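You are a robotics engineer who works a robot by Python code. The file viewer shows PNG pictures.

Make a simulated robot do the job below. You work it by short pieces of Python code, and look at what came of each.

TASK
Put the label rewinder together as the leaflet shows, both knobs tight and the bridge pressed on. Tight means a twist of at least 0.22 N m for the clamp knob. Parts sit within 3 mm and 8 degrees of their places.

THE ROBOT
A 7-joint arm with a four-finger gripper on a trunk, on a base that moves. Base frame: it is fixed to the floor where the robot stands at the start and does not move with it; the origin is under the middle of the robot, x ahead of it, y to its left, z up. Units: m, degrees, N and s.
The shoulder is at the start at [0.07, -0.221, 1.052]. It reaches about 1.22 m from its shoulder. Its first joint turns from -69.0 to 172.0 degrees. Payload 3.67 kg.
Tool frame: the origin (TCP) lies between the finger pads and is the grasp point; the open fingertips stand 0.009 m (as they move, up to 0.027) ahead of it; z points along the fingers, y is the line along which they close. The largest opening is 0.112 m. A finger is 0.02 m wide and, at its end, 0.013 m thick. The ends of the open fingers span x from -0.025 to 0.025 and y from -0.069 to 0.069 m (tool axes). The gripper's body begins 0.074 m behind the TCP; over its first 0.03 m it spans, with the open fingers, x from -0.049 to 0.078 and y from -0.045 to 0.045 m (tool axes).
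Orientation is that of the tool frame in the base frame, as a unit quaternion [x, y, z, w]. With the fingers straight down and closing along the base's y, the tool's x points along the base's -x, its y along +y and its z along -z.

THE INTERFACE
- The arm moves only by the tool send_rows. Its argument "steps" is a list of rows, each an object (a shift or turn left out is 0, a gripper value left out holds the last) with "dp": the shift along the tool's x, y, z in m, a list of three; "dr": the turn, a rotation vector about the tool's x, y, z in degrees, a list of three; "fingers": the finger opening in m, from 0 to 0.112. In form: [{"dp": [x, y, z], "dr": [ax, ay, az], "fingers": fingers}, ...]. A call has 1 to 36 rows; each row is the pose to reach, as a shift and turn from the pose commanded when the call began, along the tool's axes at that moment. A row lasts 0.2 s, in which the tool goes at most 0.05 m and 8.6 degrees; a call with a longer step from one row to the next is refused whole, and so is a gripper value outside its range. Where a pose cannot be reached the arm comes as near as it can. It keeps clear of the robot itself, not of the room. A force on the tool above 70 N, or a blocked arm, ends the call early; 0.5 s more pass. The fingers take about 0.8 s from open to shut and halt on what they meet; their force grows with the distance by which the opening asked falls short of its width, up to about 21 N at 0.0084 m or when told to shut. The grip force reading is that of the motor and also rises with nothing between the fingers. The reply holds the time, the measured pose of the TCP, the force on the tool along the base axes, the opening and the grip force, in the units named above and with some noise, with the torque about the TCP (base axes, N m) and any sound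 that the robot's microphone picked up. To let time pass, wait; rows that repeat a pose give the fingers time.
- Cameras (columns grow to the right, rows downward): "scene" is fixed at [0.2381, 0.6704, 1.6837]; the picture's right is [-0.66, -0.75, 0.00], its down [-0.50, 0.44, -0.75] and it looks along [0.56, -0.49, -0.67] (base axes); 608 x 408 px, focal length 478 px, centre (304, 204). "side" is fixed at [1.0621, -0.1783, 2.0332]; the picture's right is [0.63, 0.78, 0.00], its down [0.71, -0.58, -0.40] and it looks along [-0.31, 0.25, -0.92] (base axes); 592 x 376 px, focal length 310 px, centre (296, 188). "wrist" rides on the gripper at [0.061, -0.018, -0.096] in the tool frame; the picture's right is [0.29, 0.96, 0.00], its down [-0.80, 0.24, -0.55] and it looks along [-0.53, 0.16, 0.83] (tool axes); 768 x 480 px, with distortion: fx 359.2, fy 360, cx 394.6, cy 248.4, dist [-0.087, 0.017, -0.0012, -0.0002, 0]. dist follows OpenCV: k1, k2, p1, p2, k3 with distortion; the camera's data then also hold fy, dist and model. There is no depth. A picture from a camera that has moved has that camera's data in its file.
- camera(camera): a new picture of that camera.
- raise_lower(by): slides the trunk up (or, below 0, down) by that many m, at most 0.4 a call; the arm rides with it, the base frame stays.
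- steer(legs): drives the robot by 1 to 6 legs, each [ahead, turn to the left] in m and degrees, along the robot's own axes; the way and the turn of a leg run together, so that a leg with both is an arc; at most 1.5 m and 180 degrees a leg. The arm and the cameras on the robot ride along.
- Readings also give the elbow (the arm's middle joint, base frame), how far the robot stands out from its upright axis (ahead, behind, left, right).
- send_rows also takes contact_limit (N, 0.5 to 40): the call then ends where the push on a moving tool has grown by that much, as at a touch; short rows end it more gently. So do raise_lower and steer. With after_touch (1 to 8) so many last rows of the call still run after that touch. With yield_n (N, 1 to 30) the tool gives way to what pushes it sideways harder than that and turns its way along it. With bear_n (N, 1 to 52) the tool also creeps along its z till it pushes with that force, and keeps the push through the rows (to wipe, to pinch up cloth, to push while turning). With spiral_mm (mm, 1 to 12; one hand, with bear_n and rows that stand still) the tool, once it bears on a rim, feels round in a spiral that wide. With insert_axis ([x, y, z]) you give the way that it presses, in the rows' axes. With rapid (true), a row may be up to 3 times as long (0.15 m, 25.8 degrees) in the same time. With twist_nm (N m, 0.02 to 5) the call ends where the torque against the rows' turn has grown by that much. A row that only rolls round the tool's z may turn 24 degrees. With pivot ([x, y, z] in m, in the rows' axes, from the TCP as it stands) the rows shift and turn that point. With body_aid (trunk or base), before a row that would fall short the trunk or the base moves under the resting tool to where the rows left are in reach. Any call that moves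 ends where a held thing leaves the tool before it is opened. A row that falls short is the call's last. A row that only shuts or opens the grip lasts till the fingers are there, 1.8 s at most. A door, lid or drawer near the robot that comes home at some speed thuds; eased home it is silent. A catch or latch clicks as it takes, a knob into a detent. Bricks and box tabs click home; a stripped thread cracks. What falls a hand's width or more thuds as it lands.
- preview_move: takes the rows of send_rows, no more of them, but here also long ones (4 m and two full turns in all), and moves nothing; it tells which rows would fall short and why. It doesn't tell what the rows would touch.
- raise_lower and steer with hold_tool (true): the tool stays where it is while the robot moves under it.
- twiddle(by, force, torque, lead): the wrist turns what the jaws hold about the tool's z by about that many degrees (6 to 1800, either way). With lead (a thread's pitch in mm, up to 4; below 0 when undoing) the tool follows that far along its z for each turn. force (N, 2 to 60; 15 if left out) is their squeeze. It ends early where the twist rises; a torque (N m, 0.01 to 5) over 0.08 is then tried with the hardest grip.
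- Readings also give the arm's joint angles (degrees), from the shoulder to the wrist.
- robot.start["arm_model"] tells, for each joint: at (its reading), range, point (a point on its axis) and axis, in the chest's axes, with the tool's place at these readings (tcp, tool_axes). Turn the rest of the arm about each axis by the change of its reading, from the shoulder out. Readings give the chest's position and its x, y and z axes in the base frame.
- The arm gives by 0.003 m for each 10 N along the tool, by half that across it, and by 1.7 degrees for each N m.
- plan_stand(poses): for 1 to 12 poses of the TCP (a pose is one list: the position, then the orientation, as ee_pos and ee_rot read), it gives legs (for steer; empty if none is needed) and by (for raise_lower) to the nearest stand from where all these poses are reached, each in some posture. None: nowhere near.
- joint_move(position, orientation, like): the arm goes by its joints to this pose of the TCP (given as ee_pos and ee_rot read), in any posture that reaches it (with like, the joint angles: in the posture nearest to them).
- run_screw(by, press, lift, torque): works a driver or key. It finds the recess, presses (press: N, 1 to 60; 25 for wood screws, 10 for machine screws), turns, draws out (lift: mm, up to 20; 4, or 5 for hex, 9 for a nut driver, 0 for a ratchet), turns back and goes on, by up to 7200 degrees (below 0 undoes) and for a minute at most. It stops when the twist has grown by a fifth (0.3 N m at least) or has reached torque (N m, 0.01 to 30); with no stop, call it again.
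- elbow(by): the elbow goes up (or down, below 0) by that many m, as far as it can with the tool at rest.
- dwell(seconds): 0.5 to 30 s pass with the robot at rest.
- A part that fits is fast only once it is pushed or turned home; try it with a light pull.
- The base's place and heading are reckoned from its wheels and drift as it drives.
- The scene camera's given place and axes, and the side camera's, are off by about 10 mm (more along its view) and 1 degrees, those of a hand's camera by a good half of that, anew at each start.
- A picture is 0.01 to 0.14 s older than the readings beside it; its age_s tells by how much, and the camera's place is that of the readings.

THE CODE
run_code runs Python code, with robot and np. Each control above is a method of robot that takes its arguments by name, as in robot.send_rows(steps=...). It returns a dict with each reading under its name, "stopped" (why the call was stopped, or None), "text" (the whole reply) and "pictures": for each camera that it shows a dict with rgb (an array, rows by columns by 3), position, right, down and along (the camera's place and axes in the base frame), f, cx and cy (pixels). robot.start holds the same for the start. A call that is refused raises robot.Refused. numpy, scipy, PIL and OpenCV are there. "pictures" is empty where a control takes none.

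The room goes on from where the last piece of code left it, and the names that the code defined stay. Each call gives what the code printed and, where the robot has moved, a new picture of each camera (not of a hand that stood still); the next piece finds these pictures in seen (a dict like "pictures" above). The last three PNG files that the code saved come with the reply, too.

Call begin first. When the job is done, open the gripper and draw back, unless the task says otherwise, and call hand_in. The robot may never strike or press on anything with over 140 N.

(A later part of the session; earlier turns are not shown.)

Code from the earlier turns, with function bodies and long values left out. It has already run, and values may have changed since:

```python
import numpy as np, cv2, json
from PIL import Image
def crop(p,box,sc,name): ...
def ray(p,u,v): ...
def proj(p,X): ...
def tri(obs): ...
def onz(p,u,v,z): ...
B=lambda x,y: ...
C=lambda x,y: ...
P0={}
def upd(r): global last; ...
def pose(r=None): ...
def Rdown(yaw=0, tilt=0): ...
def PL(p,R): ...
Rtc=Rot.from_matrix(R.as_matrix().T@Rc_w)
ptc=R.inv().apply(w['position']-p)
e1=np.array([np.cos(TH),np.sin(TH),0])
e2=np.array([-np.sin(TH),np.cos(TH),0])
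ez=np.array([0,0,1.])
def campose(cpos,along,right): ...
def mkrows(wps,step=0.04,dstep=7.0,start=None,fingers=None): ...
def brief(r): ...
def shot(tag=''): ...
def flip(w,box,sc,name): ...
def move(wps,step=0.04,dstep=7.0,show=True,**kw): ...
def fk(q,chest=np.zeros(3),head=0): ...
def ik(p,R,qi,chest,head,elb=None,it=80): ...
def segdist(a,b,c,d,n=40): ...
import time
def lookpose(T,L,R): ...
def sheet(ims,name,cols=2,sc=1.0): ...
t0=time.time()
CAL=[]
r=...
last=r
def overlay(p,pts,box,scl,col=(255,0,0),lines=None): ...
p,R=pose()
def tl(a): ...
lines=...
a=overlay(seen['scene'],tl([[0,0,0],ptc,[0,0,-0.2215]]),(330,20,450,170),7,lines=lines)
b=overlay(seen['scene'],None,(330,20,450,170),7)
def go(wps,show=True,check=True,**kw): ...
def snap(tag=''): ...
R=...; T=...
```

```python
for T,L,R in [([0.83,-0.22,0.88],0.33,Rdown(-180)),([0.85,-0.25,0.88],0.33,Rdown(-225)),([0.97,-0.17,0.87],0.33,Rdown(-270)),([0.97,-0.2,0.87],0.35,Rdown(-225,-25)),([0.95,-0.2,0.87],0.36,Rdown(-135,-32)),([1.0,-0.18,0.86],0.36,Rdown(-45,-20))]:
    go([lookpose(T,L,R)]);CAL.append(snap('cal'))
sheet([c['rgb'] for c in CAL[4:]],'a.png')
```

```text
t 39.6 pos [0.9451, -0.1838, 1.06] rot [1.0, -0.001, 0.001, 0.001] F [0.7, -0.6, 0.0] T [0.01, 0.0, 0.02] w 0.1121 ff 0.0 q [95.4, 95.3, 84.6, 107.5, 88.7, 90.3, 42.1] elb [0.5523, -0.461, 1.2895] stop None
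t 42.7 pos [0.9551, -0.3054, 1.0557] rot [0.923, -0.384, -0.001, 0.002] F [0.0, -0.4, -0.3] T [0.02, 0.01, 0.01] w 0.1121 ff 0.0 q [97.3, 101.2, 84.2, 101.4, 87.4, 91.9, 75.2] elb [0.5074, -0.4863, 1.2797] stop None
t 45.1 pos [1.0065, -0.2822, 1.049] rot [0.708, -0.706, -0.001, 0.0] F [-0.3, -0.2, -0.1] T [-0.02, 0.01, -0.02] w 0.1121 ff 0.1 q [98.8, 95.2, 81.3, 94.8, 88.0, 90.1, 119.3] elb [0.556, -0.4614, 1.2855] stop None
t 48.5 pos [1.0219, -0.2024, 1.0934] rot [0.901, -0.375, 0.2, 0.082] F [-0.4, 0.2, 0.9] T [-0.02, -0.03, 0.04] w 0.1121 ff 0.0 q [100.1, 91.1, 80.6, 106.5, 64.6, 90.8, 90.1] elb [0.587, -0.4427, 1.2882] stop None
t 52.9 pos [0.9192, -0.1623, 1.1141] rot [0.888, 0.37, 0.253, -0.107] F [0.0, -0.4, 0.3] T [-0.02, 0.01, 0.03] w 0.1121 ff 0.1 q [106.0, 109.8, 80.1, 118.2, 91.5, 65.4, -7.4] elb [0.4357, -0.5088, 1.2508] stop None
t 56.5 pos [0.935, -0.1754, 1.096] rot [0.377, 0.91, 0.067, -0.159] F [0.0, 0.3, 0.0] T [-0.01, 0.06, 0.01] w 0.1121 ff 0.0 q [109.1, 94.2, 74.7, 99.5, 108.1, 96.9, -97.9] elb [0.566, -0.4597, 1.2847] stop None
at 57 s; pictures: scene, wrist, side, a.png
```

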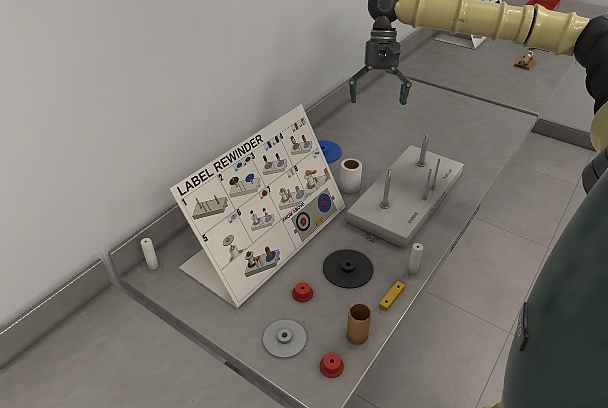

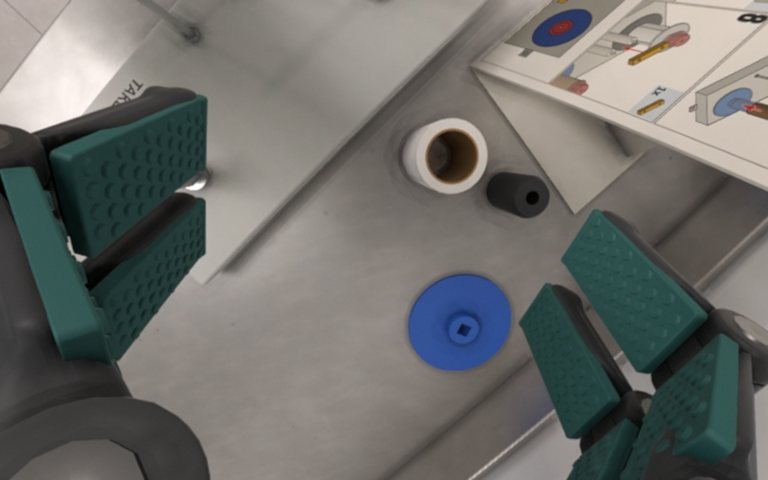

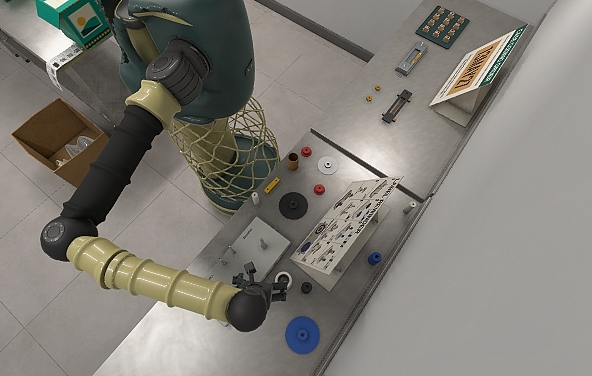

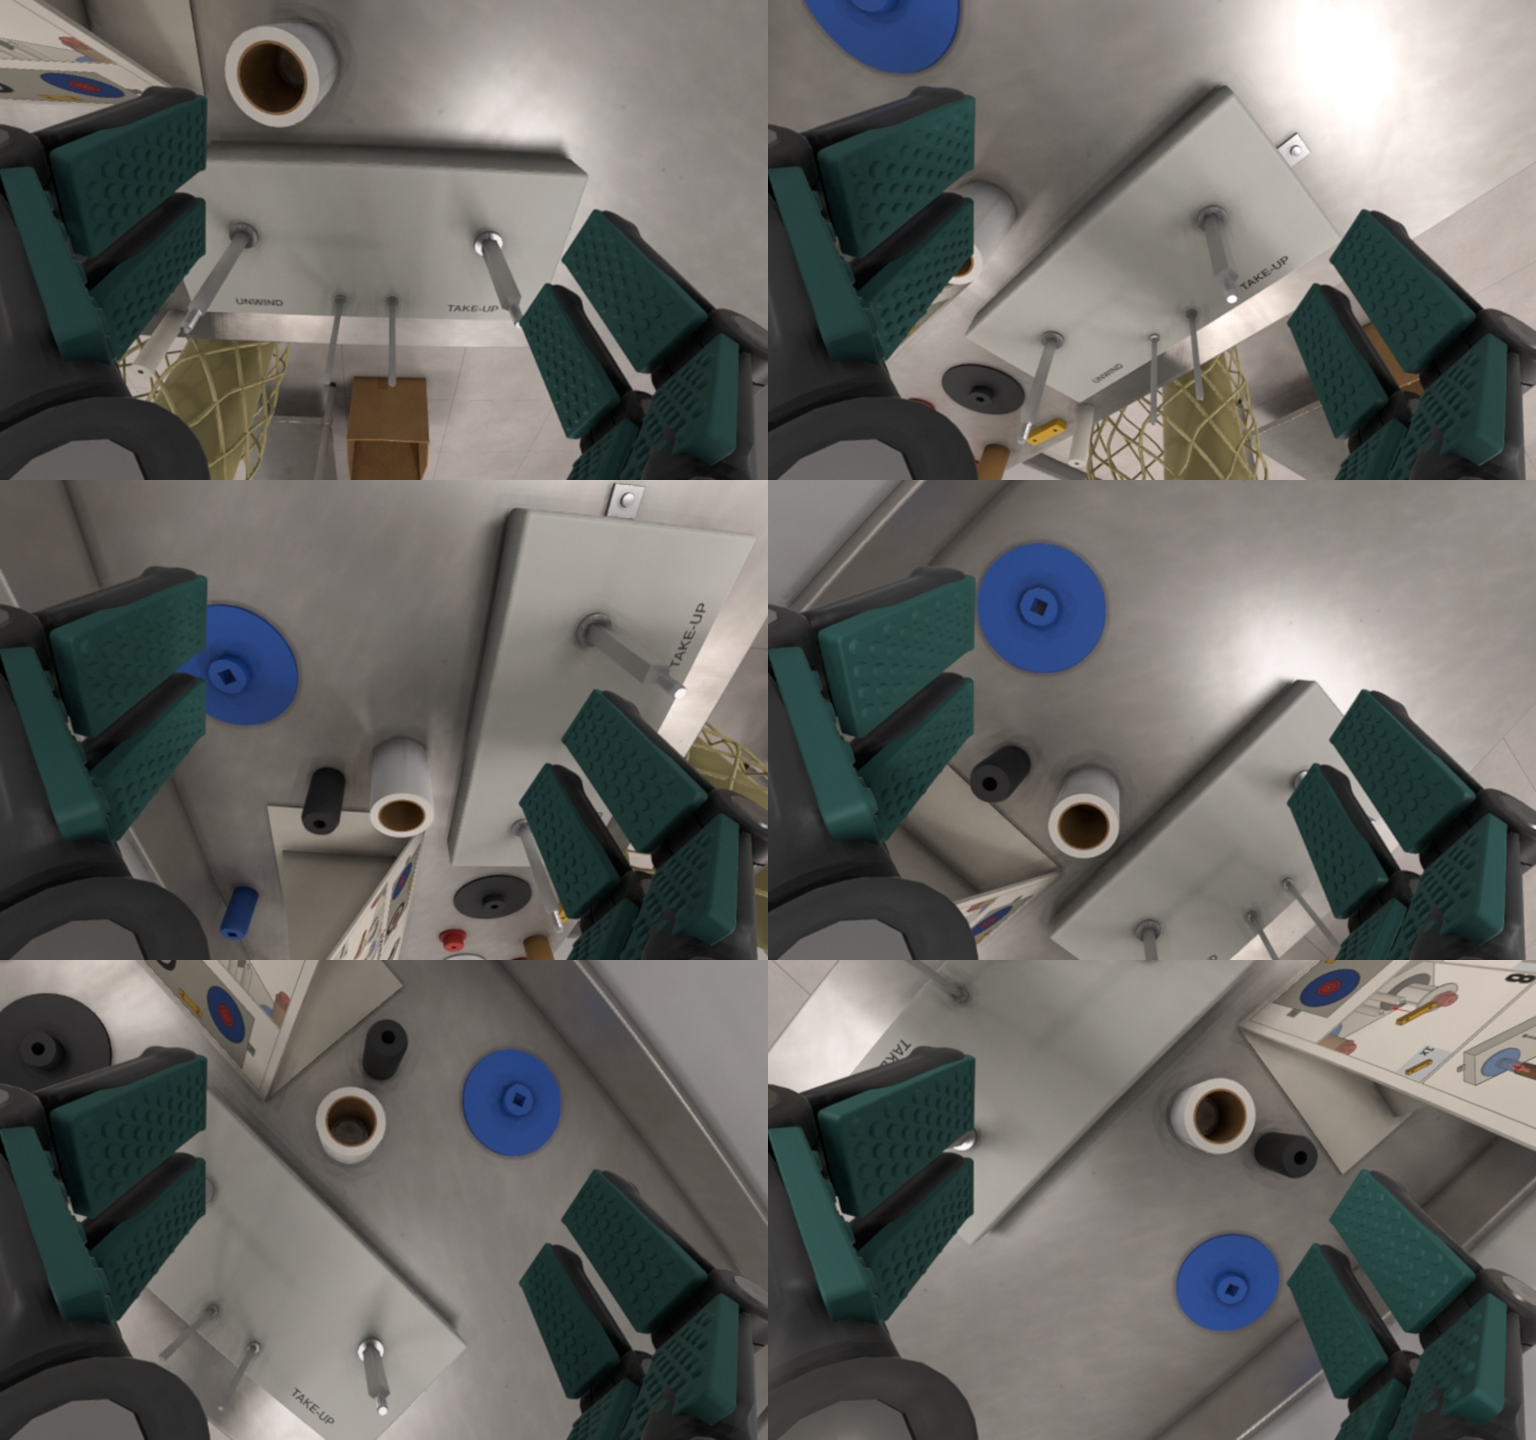

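```python
from scipy.optimize import least_squares
for c in CAL[4:]:print(c['ee_pos'],c['ee_rot'])
HE=np.zeros(6)  # correction in camera frame: rotvec(rad), translation(m)
def fix(p,he=None):
    he=HE if he is None else he
    M=np.stack([p['right'],p['down'],p['along']],1);U,_,Vt=np.linalg.svd(M);M=U@Vt
    M2=M@cv2.Rodrigues(np.array(he[:3],float))[0]
    q=dict(p);q['position']=np.array(p['position'])+M@he[3:6];q['right'],q['down'],q['along']=M2.T;return q
obs={'roll':{0:(462,395),2:(631,195),3:(519,38),4:(272,76),6:(401,335),7:(315,346),8:(351,159),9:(452,156)},
'bluefl':{0:(366,418),2:(702,270),6:(226,197),7:(271,127),8:(519,139),9:(464,329)},
'bhub':{0:(478,422),2:(743,149),6:(319,344),7:(222,304),8:(388,77),9:(532,198)},
'sp1':{2:(449,126),3:(208,192),4:(187,331),5:(253,441),6:(559,446)},
'sp2':{0:(240,341),1:(306,405),2:(404,424),3:(499,398),5:(463,299),6:(680,213),8:(383,451)},
'pin1':{0:(489,247),1:(370,225),2:(282,275),3:(277,347),5:(385,420)},
'pin2':{0:(382,244),1:(299,285),2:(294,342),3:(340,386),4:(393,384),5:(431,398)}}
names=list(obs);X0=np.array([tri([(CAL[i],*uv) for i,uv in obs[n].items()])[0] for n in names])
def res(x):
    o=[]
    for k,n in enumerate(names):
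        for i,uv in obs[n].items(): o+=list(proj(fix(CAL[i],x[:6]),x[6+3*k:9+3*k])[0]-uv)
    return np.array(o)
x0=np.r_[np.zeros(6),X0.ravel()];print(res(x0).std())
f=least_squares(res,x0,loss='soft_l1',x_scale=0.001);print(f.fun.std(),np.degrees(f.x[:3]),f.x[3:6]);print(np.round(f.fun,1))
for k,n in enumerate(names):print(n,f.x[6+3*k:9+3*k])
HE=f.x[:6].copy();XP={n:f.x[6+3*k:9+3*k] for k,n in enumerate(names)}
```

```text
[0.9423, -0.1824, 1.0616] [1.0, -0.001, 0.001, 0.001]
[0.9553, -0.3048, 1.0569] [0.923, -0.384, -0.001, 0.002]
[1.0068, -0.2821, 1.0494] [0.707, -0.707, -0.001, 0.0]
[1.0208, -0.2009, 1.095] [0.901, -0.375, 0.201, 0.083]
[0.9192, -0.162, 1.1137] [0.888, 0.37, 0.253, -0.107]
[0.935, -0.175, 1.096] [0.377, 0.91, 0.068, -0.159]
2.517845637338284
1.0830719039871328 [-0.4299  0.072   0.4429] [ 0.0006 -0.0006  0.012 ]
[ 0.2 -1.6  0.5  1.8 -0.2 -2.1 -0.5  1.7 -0.1 -0.2  0.2 -0.3  0.2  1.9  0.3  0.6 -0.4  2.6  0.2 -0.6  1.  -0.2 -0.5 -0.5 -0.   0.2 -0.3 -0.3 -0.2
 -0.2  0.3  0.9  0.1 -0.9 -0.8 -0.1 -0.4 -0.1 -0.1 -1.   0.2 -0.  -0.1  0.8 -1.3 -3.6  2.5 -1.6  0.3  1.2  1.4 -0.1 -0.9  2.6  0.5  1.  -1.1  0.7
  0.9 -0.5 -0.8 -0.5 -2.4 -1.1 -1.1 -1.2  0.7  0.1  2.2 -0.2 -1.3  0.6  0.4  1.3  0.2 -0.7  0.3  0.2  1.2  1.8 -1.   0.5 -1.7 -1.1  1.1 -0.3]
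roll [ 0.9466 -0.1068  0.9148]
bluefl [ 1.1234 -0.1652  0.8532]
bhub [ 1.0145 -0.0566  0.8995]
sp1 [ 0.8    -0.0859  0.9891]
sp2 [ 0.8517 -0.2986  0.9758]
pin1 [ 0.7497 -0.184   0.9736]
pin2 [ 0.7623 -0.2347  0.9739]
at 57 s; pictures: none, as the robot has not moved
```

```python
from scipy.ndimage import map_coordinates,gaussian_filter,gaussian_filter1d
FM=np.ones((480,768),np.uint8)
cv2.fillPoly(FM,[np.array([[0,118],[35,125],[150,80],[200,86],[213,98],[213,258],[128,362],[135,392],[185,408],[216,460],[216,480],[0,480]]),np.array([[597,203],[620,208],[715,300],[768,318],[768,480],[560,480],[565,440],[513,322],[545,278],[570,282],[555,258]])],0)
CH={'blue':lambda a:a[...,2]-a[...,0],'brown':lambda a:-a[...,2],'dark':lambda a:-a.mean(-1),'light':lambda a:a.mean(-1),'red':lambda a:a[...,0]-a[...,1],'yellow':lambda a:a[...,0]-a[...,2]}
def circ(c,r,ang,ax=None):
    return np.array(c)+r*np.stack([np.cos(ang),np.sin(ang),0*ang],1)
def silh(p,c,r,h,ang):
    # outline of a cylinder with top centre c and height h (down), as rim points
    top=circ(c,r,ang)
    if h==0: return top
    v=np.array(p['position'])-np.array(c);near=(np.cos(ang)*v[0]+np.sin(ang)*v[1])>r
    top[near,2]-=h;return top
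def edges(p,P3,P3o,ch,rng=4,mask=FM,thr=3):
    # P3 model points, P3o points a little outward; ch is larger inside
    img=gaussian_filter(CH[ch](p['rgb'].astype(float)),0.6)
    u=proj(p,P3);n=proj(p,P3o)-u
    t=np.gradient(u,axis=0);t/=np.linalg.norm(t,axis=1)[:,None]+1e-9
    n/=np.linalg.norm(n,axis=1)[:,None]
    nn=np.stack([t[:,1],-t[:,0]],1);sg=np.sign((nn*n).sum(1));nn*=sg[:,None]
    ok0=(nn*n).sum(1)>0.5;n=np.where(ok0[:,None],nn,n)
    s_=np.arange(-rng-1,rng+1.01,0.25);g=u[:,None]+s_[None,:,None]*n[:,None]
    pr=map_coordinates(img,[g[...,1],g[...,0]],order=1,mode='nearest')
    d=-gaussian_filter1d(pr,2,axis=1,order=1)*4
    k=4+np.argmax(d[:,4:-4],1);i=np.arange(len(u));a,b,c=d[i,k-1],d[i,k],d[i,k+1]
    off=s_[k]+0.25*np.clip(0.5*(a-c)/(a-2*b+c-1e-9),-1,1)
    e=u+off[:,None]*n
    H,W=img.shape
    ok=ok0&(b>thr)&(k>4)&(k<len(s_)-5)&(e[:,0]>3)&(e[:,0]<W-4)&(e[:,1]>3)&(e[:,1]<H-4)
    if mask is not None: ok&=mask[np.clip(e[:,1],0,H-1).astype(int),np.clip(e[:,0],0,W-1).astype(int)]>0
    return e,n,ok
ANG=np.linspace(0,2*np.pi,72,endpoint=False)
models={'roll':dict(x=np.r_[XP['roll'],0.0205],h=0,ch='brown',v=[0,2,3,4,6,7,8,9]),
'bluefl':dict(x=np.r_[XP['bluefl'][:2],0.841,0.055],h=0.003,ch='blue',v=[0,1,2,3,5,6,7,8,9])}
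def bundle(models,views,he,fit_he=True,rngs=(6,3,2),pv=0):
    ns=list(models)
    for rng in rngs:
        D=[]
        for k,n in enumerate(ns):
            m=models[n]
            for i in m['v']:
                p=fix(views[i],he);x=m['x']
                e,nn,ok=edges(p,silh(p,x[:3],x[3],m['h'],ANG),silh(p,x[:3],x[3]+1e-4,m['h'],ANG),m['ch'],rng,mask=views[i].get('mask',FM))
                if ok.sum()>8:D.append((k,i,ANG[ok],e[ok],nn[ok]))
        def res(z):
            o=[];h_=z[:6] if fit_he else he
            for k,i,a,e,nn in D:
                p=fix(views[i],h_);x=z[6+4*k:10+4*k]
                o.append(((proj(p,silh(p,x[:3],x[3],models[ns[k]]['h'],a))-e)*nn).sum(1))
            o.append((z[:6]-he)*1e-3)
            for k,n in enumerate(ns):
                for j,v in models[n].get('fix',{}).items(): o.append([(z[6+4*k+j]-v)*1e5])
            return np.concatenate(o)
        f=least_squares(res,np.r_[he,np.concatenate([models[n]['x'] for n in ns])],loss='soft_l1',f_scale=0.5,x_scale=0.001)
        if fit_he:he=f.x[:6].copy()
        for k,n in enumerate(ns):models[n]['x']=f.x[6+4*k:10+4*k].copy()
    j=0
    for k,i,a,e,nn in D:
        rr=f.fun[j:j+len(a)];j+=len(a);sh=np.linalg.lstsq(nn,rr,rcond=None)[0]
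        if pv:print(ns[k],i,len(a),'rms',round(float(np.sqrt((rr**2).mean())),2),'shift',np.round(sh,2),'rest',round(float((rr-nn@sh).std()),2))
    for n in ns:print(n,models[n]['x'])
    return he
he=bundle(models,CAL,HE,pv=1);print(np.degrees(he[:3]),he[3:])
```

```text
roll 0 72 rms 0.52 shift [-0.02 -0.31] rest 0.06
roll 2 50 rms 0.63 shift [0.2  0.78] rest 0.14
roll 3 54 rms 0.4 shift [-0.31 -0.24] rest 0.16
roll 4 72 rms 0.31 shift [-0.04 -0.05] rest 0.09
roll 6 72 rms 0.52 shift [-0.06 -0.32] rest 0.13
roll 7 72 rms 0.35 shift [0.06 0.13] rest 0.14
roll 8 72 rms 0.2 shift [-0.06  0.17] rest 0.1
roll 9 72 rms 0.2 shift [0.23 0.04] rest 0.1
bluefl 0 72 rms 0.19 shift [0.09 0.09] rest 0.11
bluefl 1 38 rms 0.36 shift [-0.04  0.43] rest 0.11
bluefl 2 40 rms 0.36 shift [-0.47  0.07] rest 0.2
bluefl 3 23 rms 0.21 shift [ 0.24 -0.12] rest 0.08
bluefl 5 32 rms 0.5 shift [0.14 0.66] rest 0.1
bluefl 6 43 rms 0.25 shift [-0.12 -0.26] rest 0.13
bluefl 7 63 rms 0.34 shift [-0.31 -0.35] rest 0.07
bluefl 8 72 rms 0.23 shift [0.12 0.25] rest 0.12
bluefl 9 72 rms 0.52 shift [ 0.1  -0.64] rest 0.11
roll [ 0.9462 -0.107   0.9161  0.021 ]
bluefl [ 1.1242 -0.1649  0.8402  0.0592]
[-0.205   0.0699  0.3608] [0.0008 0.0007 0.0115]
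at 57 s; pictures: none, as the robot has not moved
```

```python
def bundle(models,views,he,fit_he=True,rngs=(6,3,2),pv=0,bias=None):
    ns=list(models);NP=5
    for n in ns:
        if len(models[n]['x'])==4: models[n]['x']=np.r_[models[n]['x'],0]
    for rng in rngs:
        D=[]
        for k,n in enumerate(ns):
            m=models[n]
            for i in m['v']:
                p=fix(views[i],he);x=m['x']
                e,nn,ok=edges(p,silh(p,x[:3],x[3],m['h'],ANG),silh(p,x[:3],x[3]+1e-4,m['h'],ANG),m['ch'],rng,mask=views[i].get('mask',FM),thr=m.get('thr',3))
                if ok.sum()>8:D.append((k,i,ANG[ok],e[ok],nn[ok]))
        def res(z):
            o=[];h_=z[:6] if fit_he else he
            for k,i,a,e,nn in D:
                p=fix(views[i],h_);x=z[6+NP*k:6+NP*(k+1)]
                o.append(((proj(p,silh(p,x[:3],x[3],models[ns[k]]['h'],a))-e)*nn).sum(1)+x[4]*1000)
            o.append((z[:6]-he)*1e-3)
            for k,n in enumerate(ns):
                o.append([z[6+NP*k+4]*(1e3 if fit_he else 1e5)])
                for j,v in models[n].get('fix',{}).items(): o.append([(z[6+NP*k+j]-v)*1e6])
            return np.concatenate(o)
        f=least_squares(res,np.r_[he,np.concatenate([models[n]['x'] for n in ns])],loss='soft_l1',f_scale=0.5,x_scale=0.001)
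        if fit_he:he=f.x[:6].copy()
        for k,n in enumerate(ns):models[n]['x']=f.x[6+NP*k:6+NP*(k+1)].copy()
    j=0
    for k,i,a,e,nn in D:
        rr=f.fun[j:j+len(a)];j+=len(a);A=np.c_[nn,np.ones(len(nn))];sh=np.linalg.lstsq(A,rr,rcond=None)[0]
        if pv:print(ns[k],i,len(a),'rms',round(float(np.sqrt((rr**2).mean())),2),'shift',np.round(sh,2),'rest',round(float((rr-A@sh).std()),2))
    for n in ns:print(n,np.round(models[n]['x']*1000,1))
    return he
models['bhubhole']=dict(x=np.r_[XP['bhub'],0.006],h=0,ch='dark',v=[0,2,6,7,8,9],thr=1.5)
he=bundle(models,CAL,he,pv=1,rngs=(3,2));print(np.degrees(he[:3]),he[3:]);HE=he
def zoomat(p,X,half,scl,pts=None,lines=None):
    u=proj(p,X)[0];x0=int(np.clip(u[0]-half,0,p['rgb'].shape[1]-2*half));y0=int(np.clip(u[1]-half,0,p['rgb'].shape[0]-2*half))
    return overlay(p,pts,(x0,y0,x0+2*half,y0+2*half),scl,lines=lines)
ims=[zoomat(fix(CAL[i]),XP[n]-[0,0,0.04],75,3.4) for n,i in [('sp1',2),('sp1',3),('sp1',4),('sp2',0),('sp2',1),('sp2',5),('sp2',6),('sp2',8),('sp2',3)]]
sheet(ims,'a.png',3)
```

```text
roll 0 72 rms 0.16 shift [ 0.12 -0.14 -0.01] rest 0.1
roll 2 50 rms 0.62 shift [ 0.56  0.41 -0.19] rest 0.11
roll 3 54 rms 0.31 shift [-0.35 -0.1   0.14] rest 0.08
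roll 4 72 rms 0.13 shift [-0.04 -0.09 -0.08] rest 0.07
roll 6 72 rms 0.22 shift [ 0.01 -0.25  0.1 ] rest 0.06
roll 7 72 rms 0.23 shift [0.14 0.1  0.15] rest 0.12
roll 8 72 rms 0.13 shift [ 0.04  0.11 -0.02] rest 0.1
roll 9 72 rms 0.24 shift [ 0.24  0.02 -0.12] rest 0.11
bluefl 0 72 rms 0.25 shift [0.18 0.19 0.12] rest 0.11
bluefl 1 38 rms 0.41 shift [ 0.05  0.49 -0.02] rest 0.12
bluefl 2 40 rms 0.36 shift [-0.43 -0.04  0.01] rest 0.2
bluefl 3 23 rms 0.19 shift [ 0.11 -0.35  0.11] rest 0.07
bluefl 5 32 rms 0.6 shift [ 0.36  0.77 -0.01] rest 0.11
bluefl 6 43 rms 0.26 shift [-0.28 -0.34  0.16] rest 0.1
bluefl 7 63 rms 0.31 shift [-0.21 -0.36  0.02] rest 0.06
bluefl 8 72 rms 0.26 shift [ 0.18  0.27 -0.03] rest 0.13
bluefl 9 72 rms 0.49 shift [ 0.17 -0.56 -0.21] rest 0.11
bhubhole 0 72 rms 0.17 shift [ 0.27 -0.04 -0.01] rest 0.07
bhubhole 2 72 rms 0.21 shift [-0.09  0.25 -0.1 ] rest 0.08
bhubhole 6 72 rms 0.23 shift [-0.25 -0.16  0.07] rest 0.11
bhubhole 7 72 rms 0.28 shift [-0.37  0.09  0.07] rest 0.05
bhubhole 8 72 rms 0.1 shift [-0.02  0.11 -0.01] rest 0.06
bhubhole 9 72 rms 0.18 shift [-0.1  -0.22  0.02] rest 0.06
roll [ 946.2 -107.1  916.4   21.8   -1. ]
bluefl [1124.2 -165.   840.2   59.3   -0. ]
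bhubhole [1014.6  -56.5  900.2    6.4   -0.5]
[-0.1604  0.0483  0.3914] [0.0008 0.001  0.0113]
at 57 s; pictures: a.png
```

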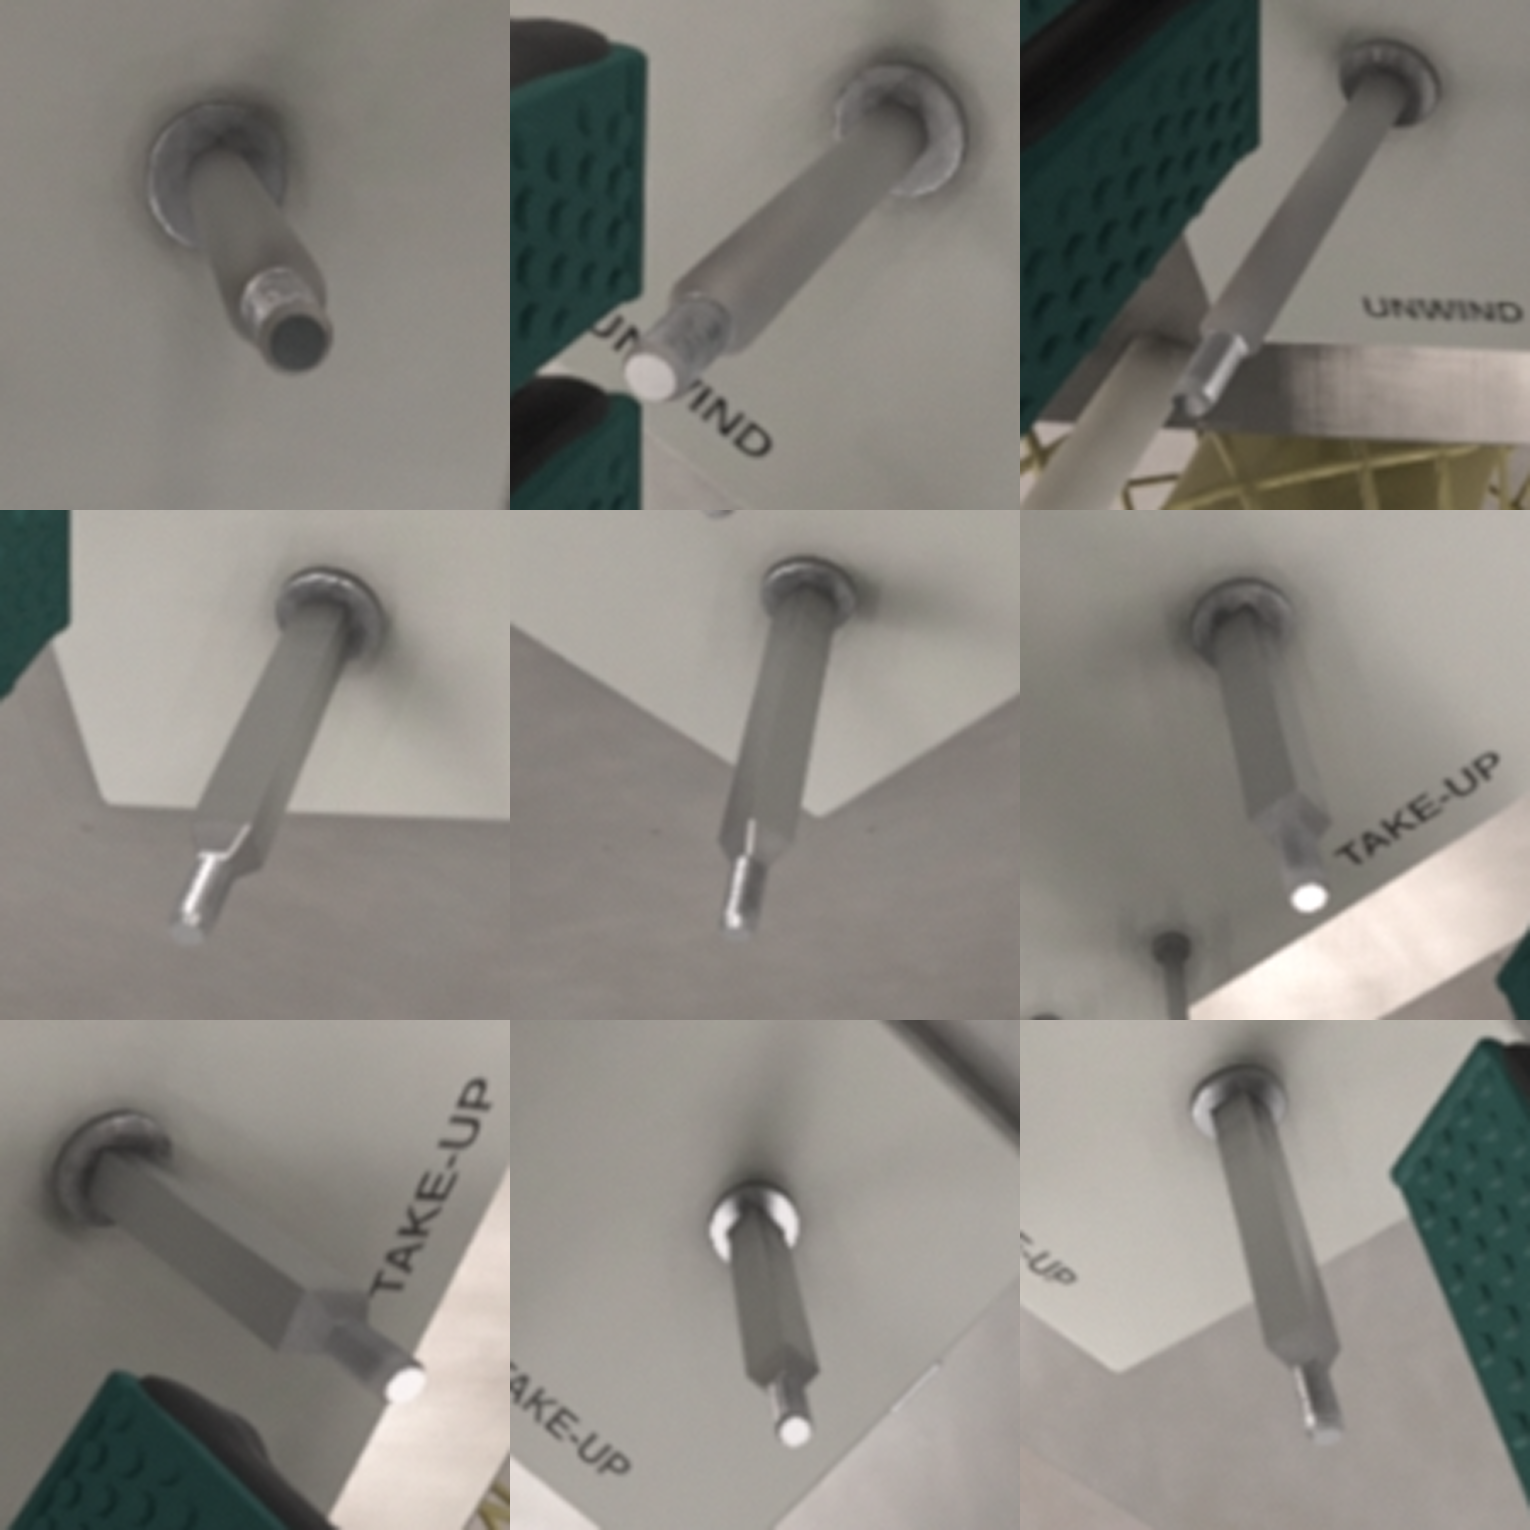

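```python
def zpix(p,X,half,scl,zx,zy):
    u=proj(p,X)[0];x0=int(np.clip(u[0]-half,0,p['rgb'].shape[1]-2*half));y0=int(np.clip(u[1]-half,0,p['rgb'].shape[0]-2*half))
    return (p,x0+(zx+0.5)/scl-0.5,y0+(zy+0.5)/scl-0.5)
Z=lambda n,i,x,y:zpix(fix(CAL[i]),XP[n]-[0,0,0.04],75,3.4,x%510,y%510)
t1,e=tri([Z('sp1',2,297,341),Z('sp1',3,651,377),Z('sp1',4,1189,406)]);print('sp1 tip',t1,e)
c1,e=tri([Z('sp1',2,219,175),Z('sp1',3,900,131),Z('sp1',4,1389,85)]);print('sp1 collar',c1,e)
t2,e=tri([Z('sp2',0,187,933),Z('sp2',1,737,931),Z('sp2',5,1308,897),Z('sp2',6,405,1384),Z('sp2',8,795,1430),Z('sp2',3,1326,1434)]);print('sp2 tip',t2,e)
c2,e=tri([Z('sp2',0,331,613),Z('sp2',1,810,596),Z('sp2',5,1240,625),Z('sp2',6,115,1171),Z('sp2',8,755,1228),Z('sp2',3,1238,1108)]);print('sp2 collar',c2,e)
print(np.linalg.norm((t1-t2)[:2]),np.degrees(np.arctan2(*(t1-t2)[1::-1]))-90)
def sq(c,a,z,yaw):
    an=np.radians(yaw+45+90*np.arange(5));return np.c_[c[0]+a/np.sqrt(2)*np.cos(an),c[1]+a/np.sqrt(2)*np.sin(an),np.full(5,z)]
A2=np.linspace(0,2*np.pi,40)
def sqlines(c,a,z0,z1,yaw):
    A=sq(c,a,z0,yaw);B_=sq(c,a,z1,yaw);return [A,B_]+[np.stack([A[i],B_[i]]) for i in range(4)]
ims=[]
for i in (0,1,5,6,8,4):
    ims.append(zoomat(fix(CAL[i]),t2-[0,0,0.02],32,8,lines=[circ(t2,0.0032,A2),sq(t2,0.012,t2[2]-0.02,13.5)]))
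    ims.append(zoomat(fix(CAL[i]),t2-[0,0,0.02],32,8))
sheet(ims,'a.png',4)
```

```text
sp1 tip [ 0.8001 -0.0861  0.9914] [0.0002323950789947499, 0.0007341180233997436, 0.00067381282358661]
sp1 collar [ 0.8002 -0.0857  0.8777] [0.0005965628183207368, 0.000541902900376846, 0.000531662926788685]
sp2 tip [ 0.8528 -0.2987  0.9776] [0.00070350713396949, 0.0009456537563139631, 0.00011487722912338813, 0.0005601029396089827, 0.00041545779025108017, 0.00037168445182760485]
sp2 collar [ 0.8527 -0.2988  0.8781] [0.0004354074362914892, 0.0008658086490570795, 0.0009576333953160063, 0.0008432271653992441, 0.0007525220989811951, 0.0005562541708349357]
0.21904838889334108 13.9367971822697
at 57 s; pictures: none, as the robot has not moved
```

View /workdir/runs/start0/a.png

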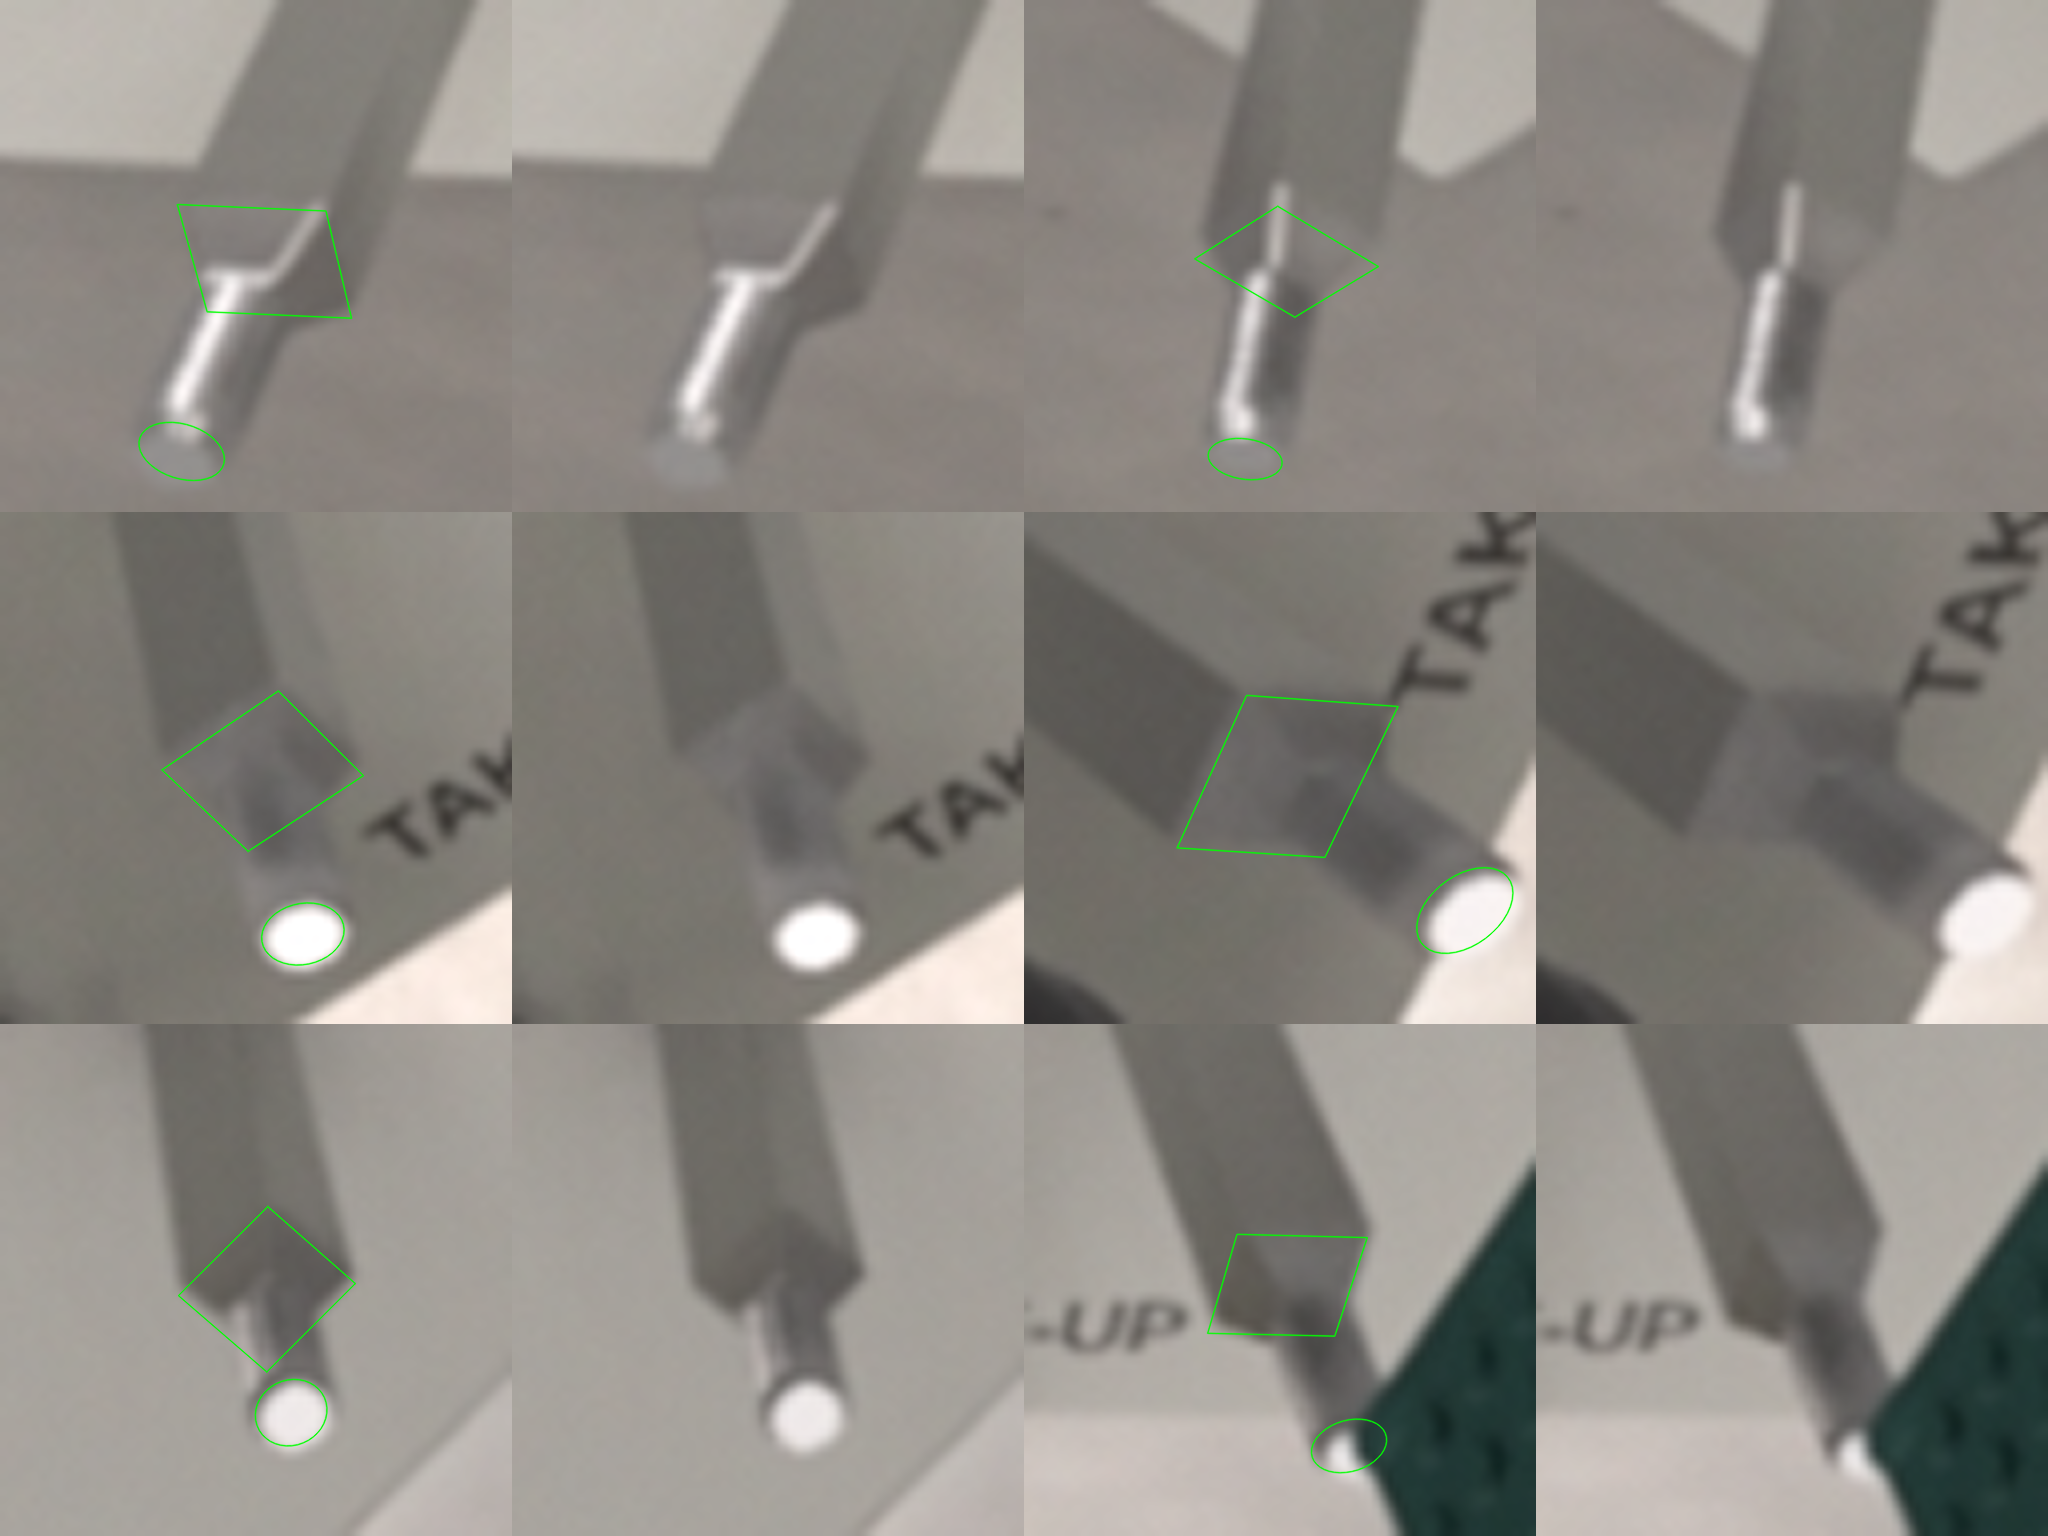

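```python
SP1=t1.copy();SP2=t2.copy()
def snap(tag='',wait=1.0):
    upd(robot.dwell(seconds=wait));w=shot(tag);w['ee_pos']=last['ee_pos'];w['ee_rot']=last['ee_rot'];w['w']=last['gripper_width'];return w
def grip(wd,n=1):
    r=upd(robot.send_rows(steps=[{'fingers':wd}]*n));return r
go([([0.8,-0.1,1.15],Rdown(-90)),([0.75,0.0,1.1],Rdown(-130))])
NV=[]
for p_,R_ in [([0.76,0.05,1.05],Rdown(-180)),([0.76,0.2,1.03],Rdown(-135)),([0.72,0.36,1.03],Rdown(-135)),([0.72,0.26,1.02],Rdown(-90)),([0.72,0.18,1.04],Rdown(-225))]:
    go([(p_,R_)]);NV.append(snap('near'))
sheet([c['rgb'] for c in NV],'a.png')
FG=[]
for wd in (0.09,0.06,0.04,0.03,0.02,0.0):
    grip(wd);FG.append(snap('fg',0.5));print(wd,last['gripper_width'],last['finger_force'])
grip(0.112)
sheet([c['rgb'] for c in FG],'b.png')
```

```text
t 60.8 pos [0.7507, 0.0008, 1.098] rot [0.906, 0.423, -0.001, 0.002] F [0.3, -0.4, 0.2] T [0.01, -0.03, 0.01] w 0.1121 ff 0.1 q [109.6, 92.0, 74.6, 135.7, 92.5, 93.7, 23.7] elb [0.5817, -0.4462, 1.2906] stop None
t 63.4 pos [0.7581, 0.0486, 1.0498] rot [1.0, 0.001, -0.001, 0.0] F [0.3, -0.3, 0.2] T [0.01, -0.02, -0.04] w 0.1121 ff 0.1 q [107.1, 85.3, 69.4, 134.4, 88.4, 86.4, 78.5] elb [0.6278, -0.4152, 1.3034] stop None
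t 66.3 pos [0.7602, 0.201, 1.0322] rot [0.924, 0.382, 0.003, 0.0] F [-0.6, -0.6, 0.8] T [0.01, -0.01, -0.01] w 0.1121 ff 0.1 q [101.0, 64.6, 72.0, 128.7, 88.3, 80.6, 48.3] elb [0.748, -0.2755, 1.3326] stop None
t 68.8 pos [0.7224, 0.3591, 1.0283] rot [0.923, 0.384, -0.002, 0.001] F [0.0, 0.0, 0.3] T [0.04, -0.01, -0.01] w 0.1121 ff 0.0 q [98.3, 44.2, 74.9, 121.0, 90.6, 79.2, 60.5] elb [0.8133, -0.1004, 1.3411] stop None
t 71.5 pos [0.7184, 0.2602, 1.0207] rot [0.706, 0.708, 0.001, 0.001] F [-0.5, -0.6, 0.4] T [-0.02, 0.0, -0.01] w 0.1121 ff 0.0 q [99.1, 56.3, 72.6, 129.6, 87.5, 79.3, 12.5] elb [0.7842, -0.2063, 1.3336] stop None
t 77.0 pos [0.7192, 0.1797, 1.0388] rot [0.925, -0.381, -0.002, -0.002] F [0.0, 0.2, -0.6] T [-0.02, 0.0, 0.05] w 0.1121 ff 0.2 q [100.5, 67.7, 73.9, 134.6, 88.4, 82.4, 141.0] elb [0.7338, -0.2982, 1.3229] stop None
0.09 0.0901 0.0
0.06 0.0598 0.0
0.04 0.0402 0.0
0.03 0.0299 0.1
0.02 0.0196 0.1
0.0 0.0 17.6
at 86 s; pictures: scene, wrist, side, a.png, b.png
```

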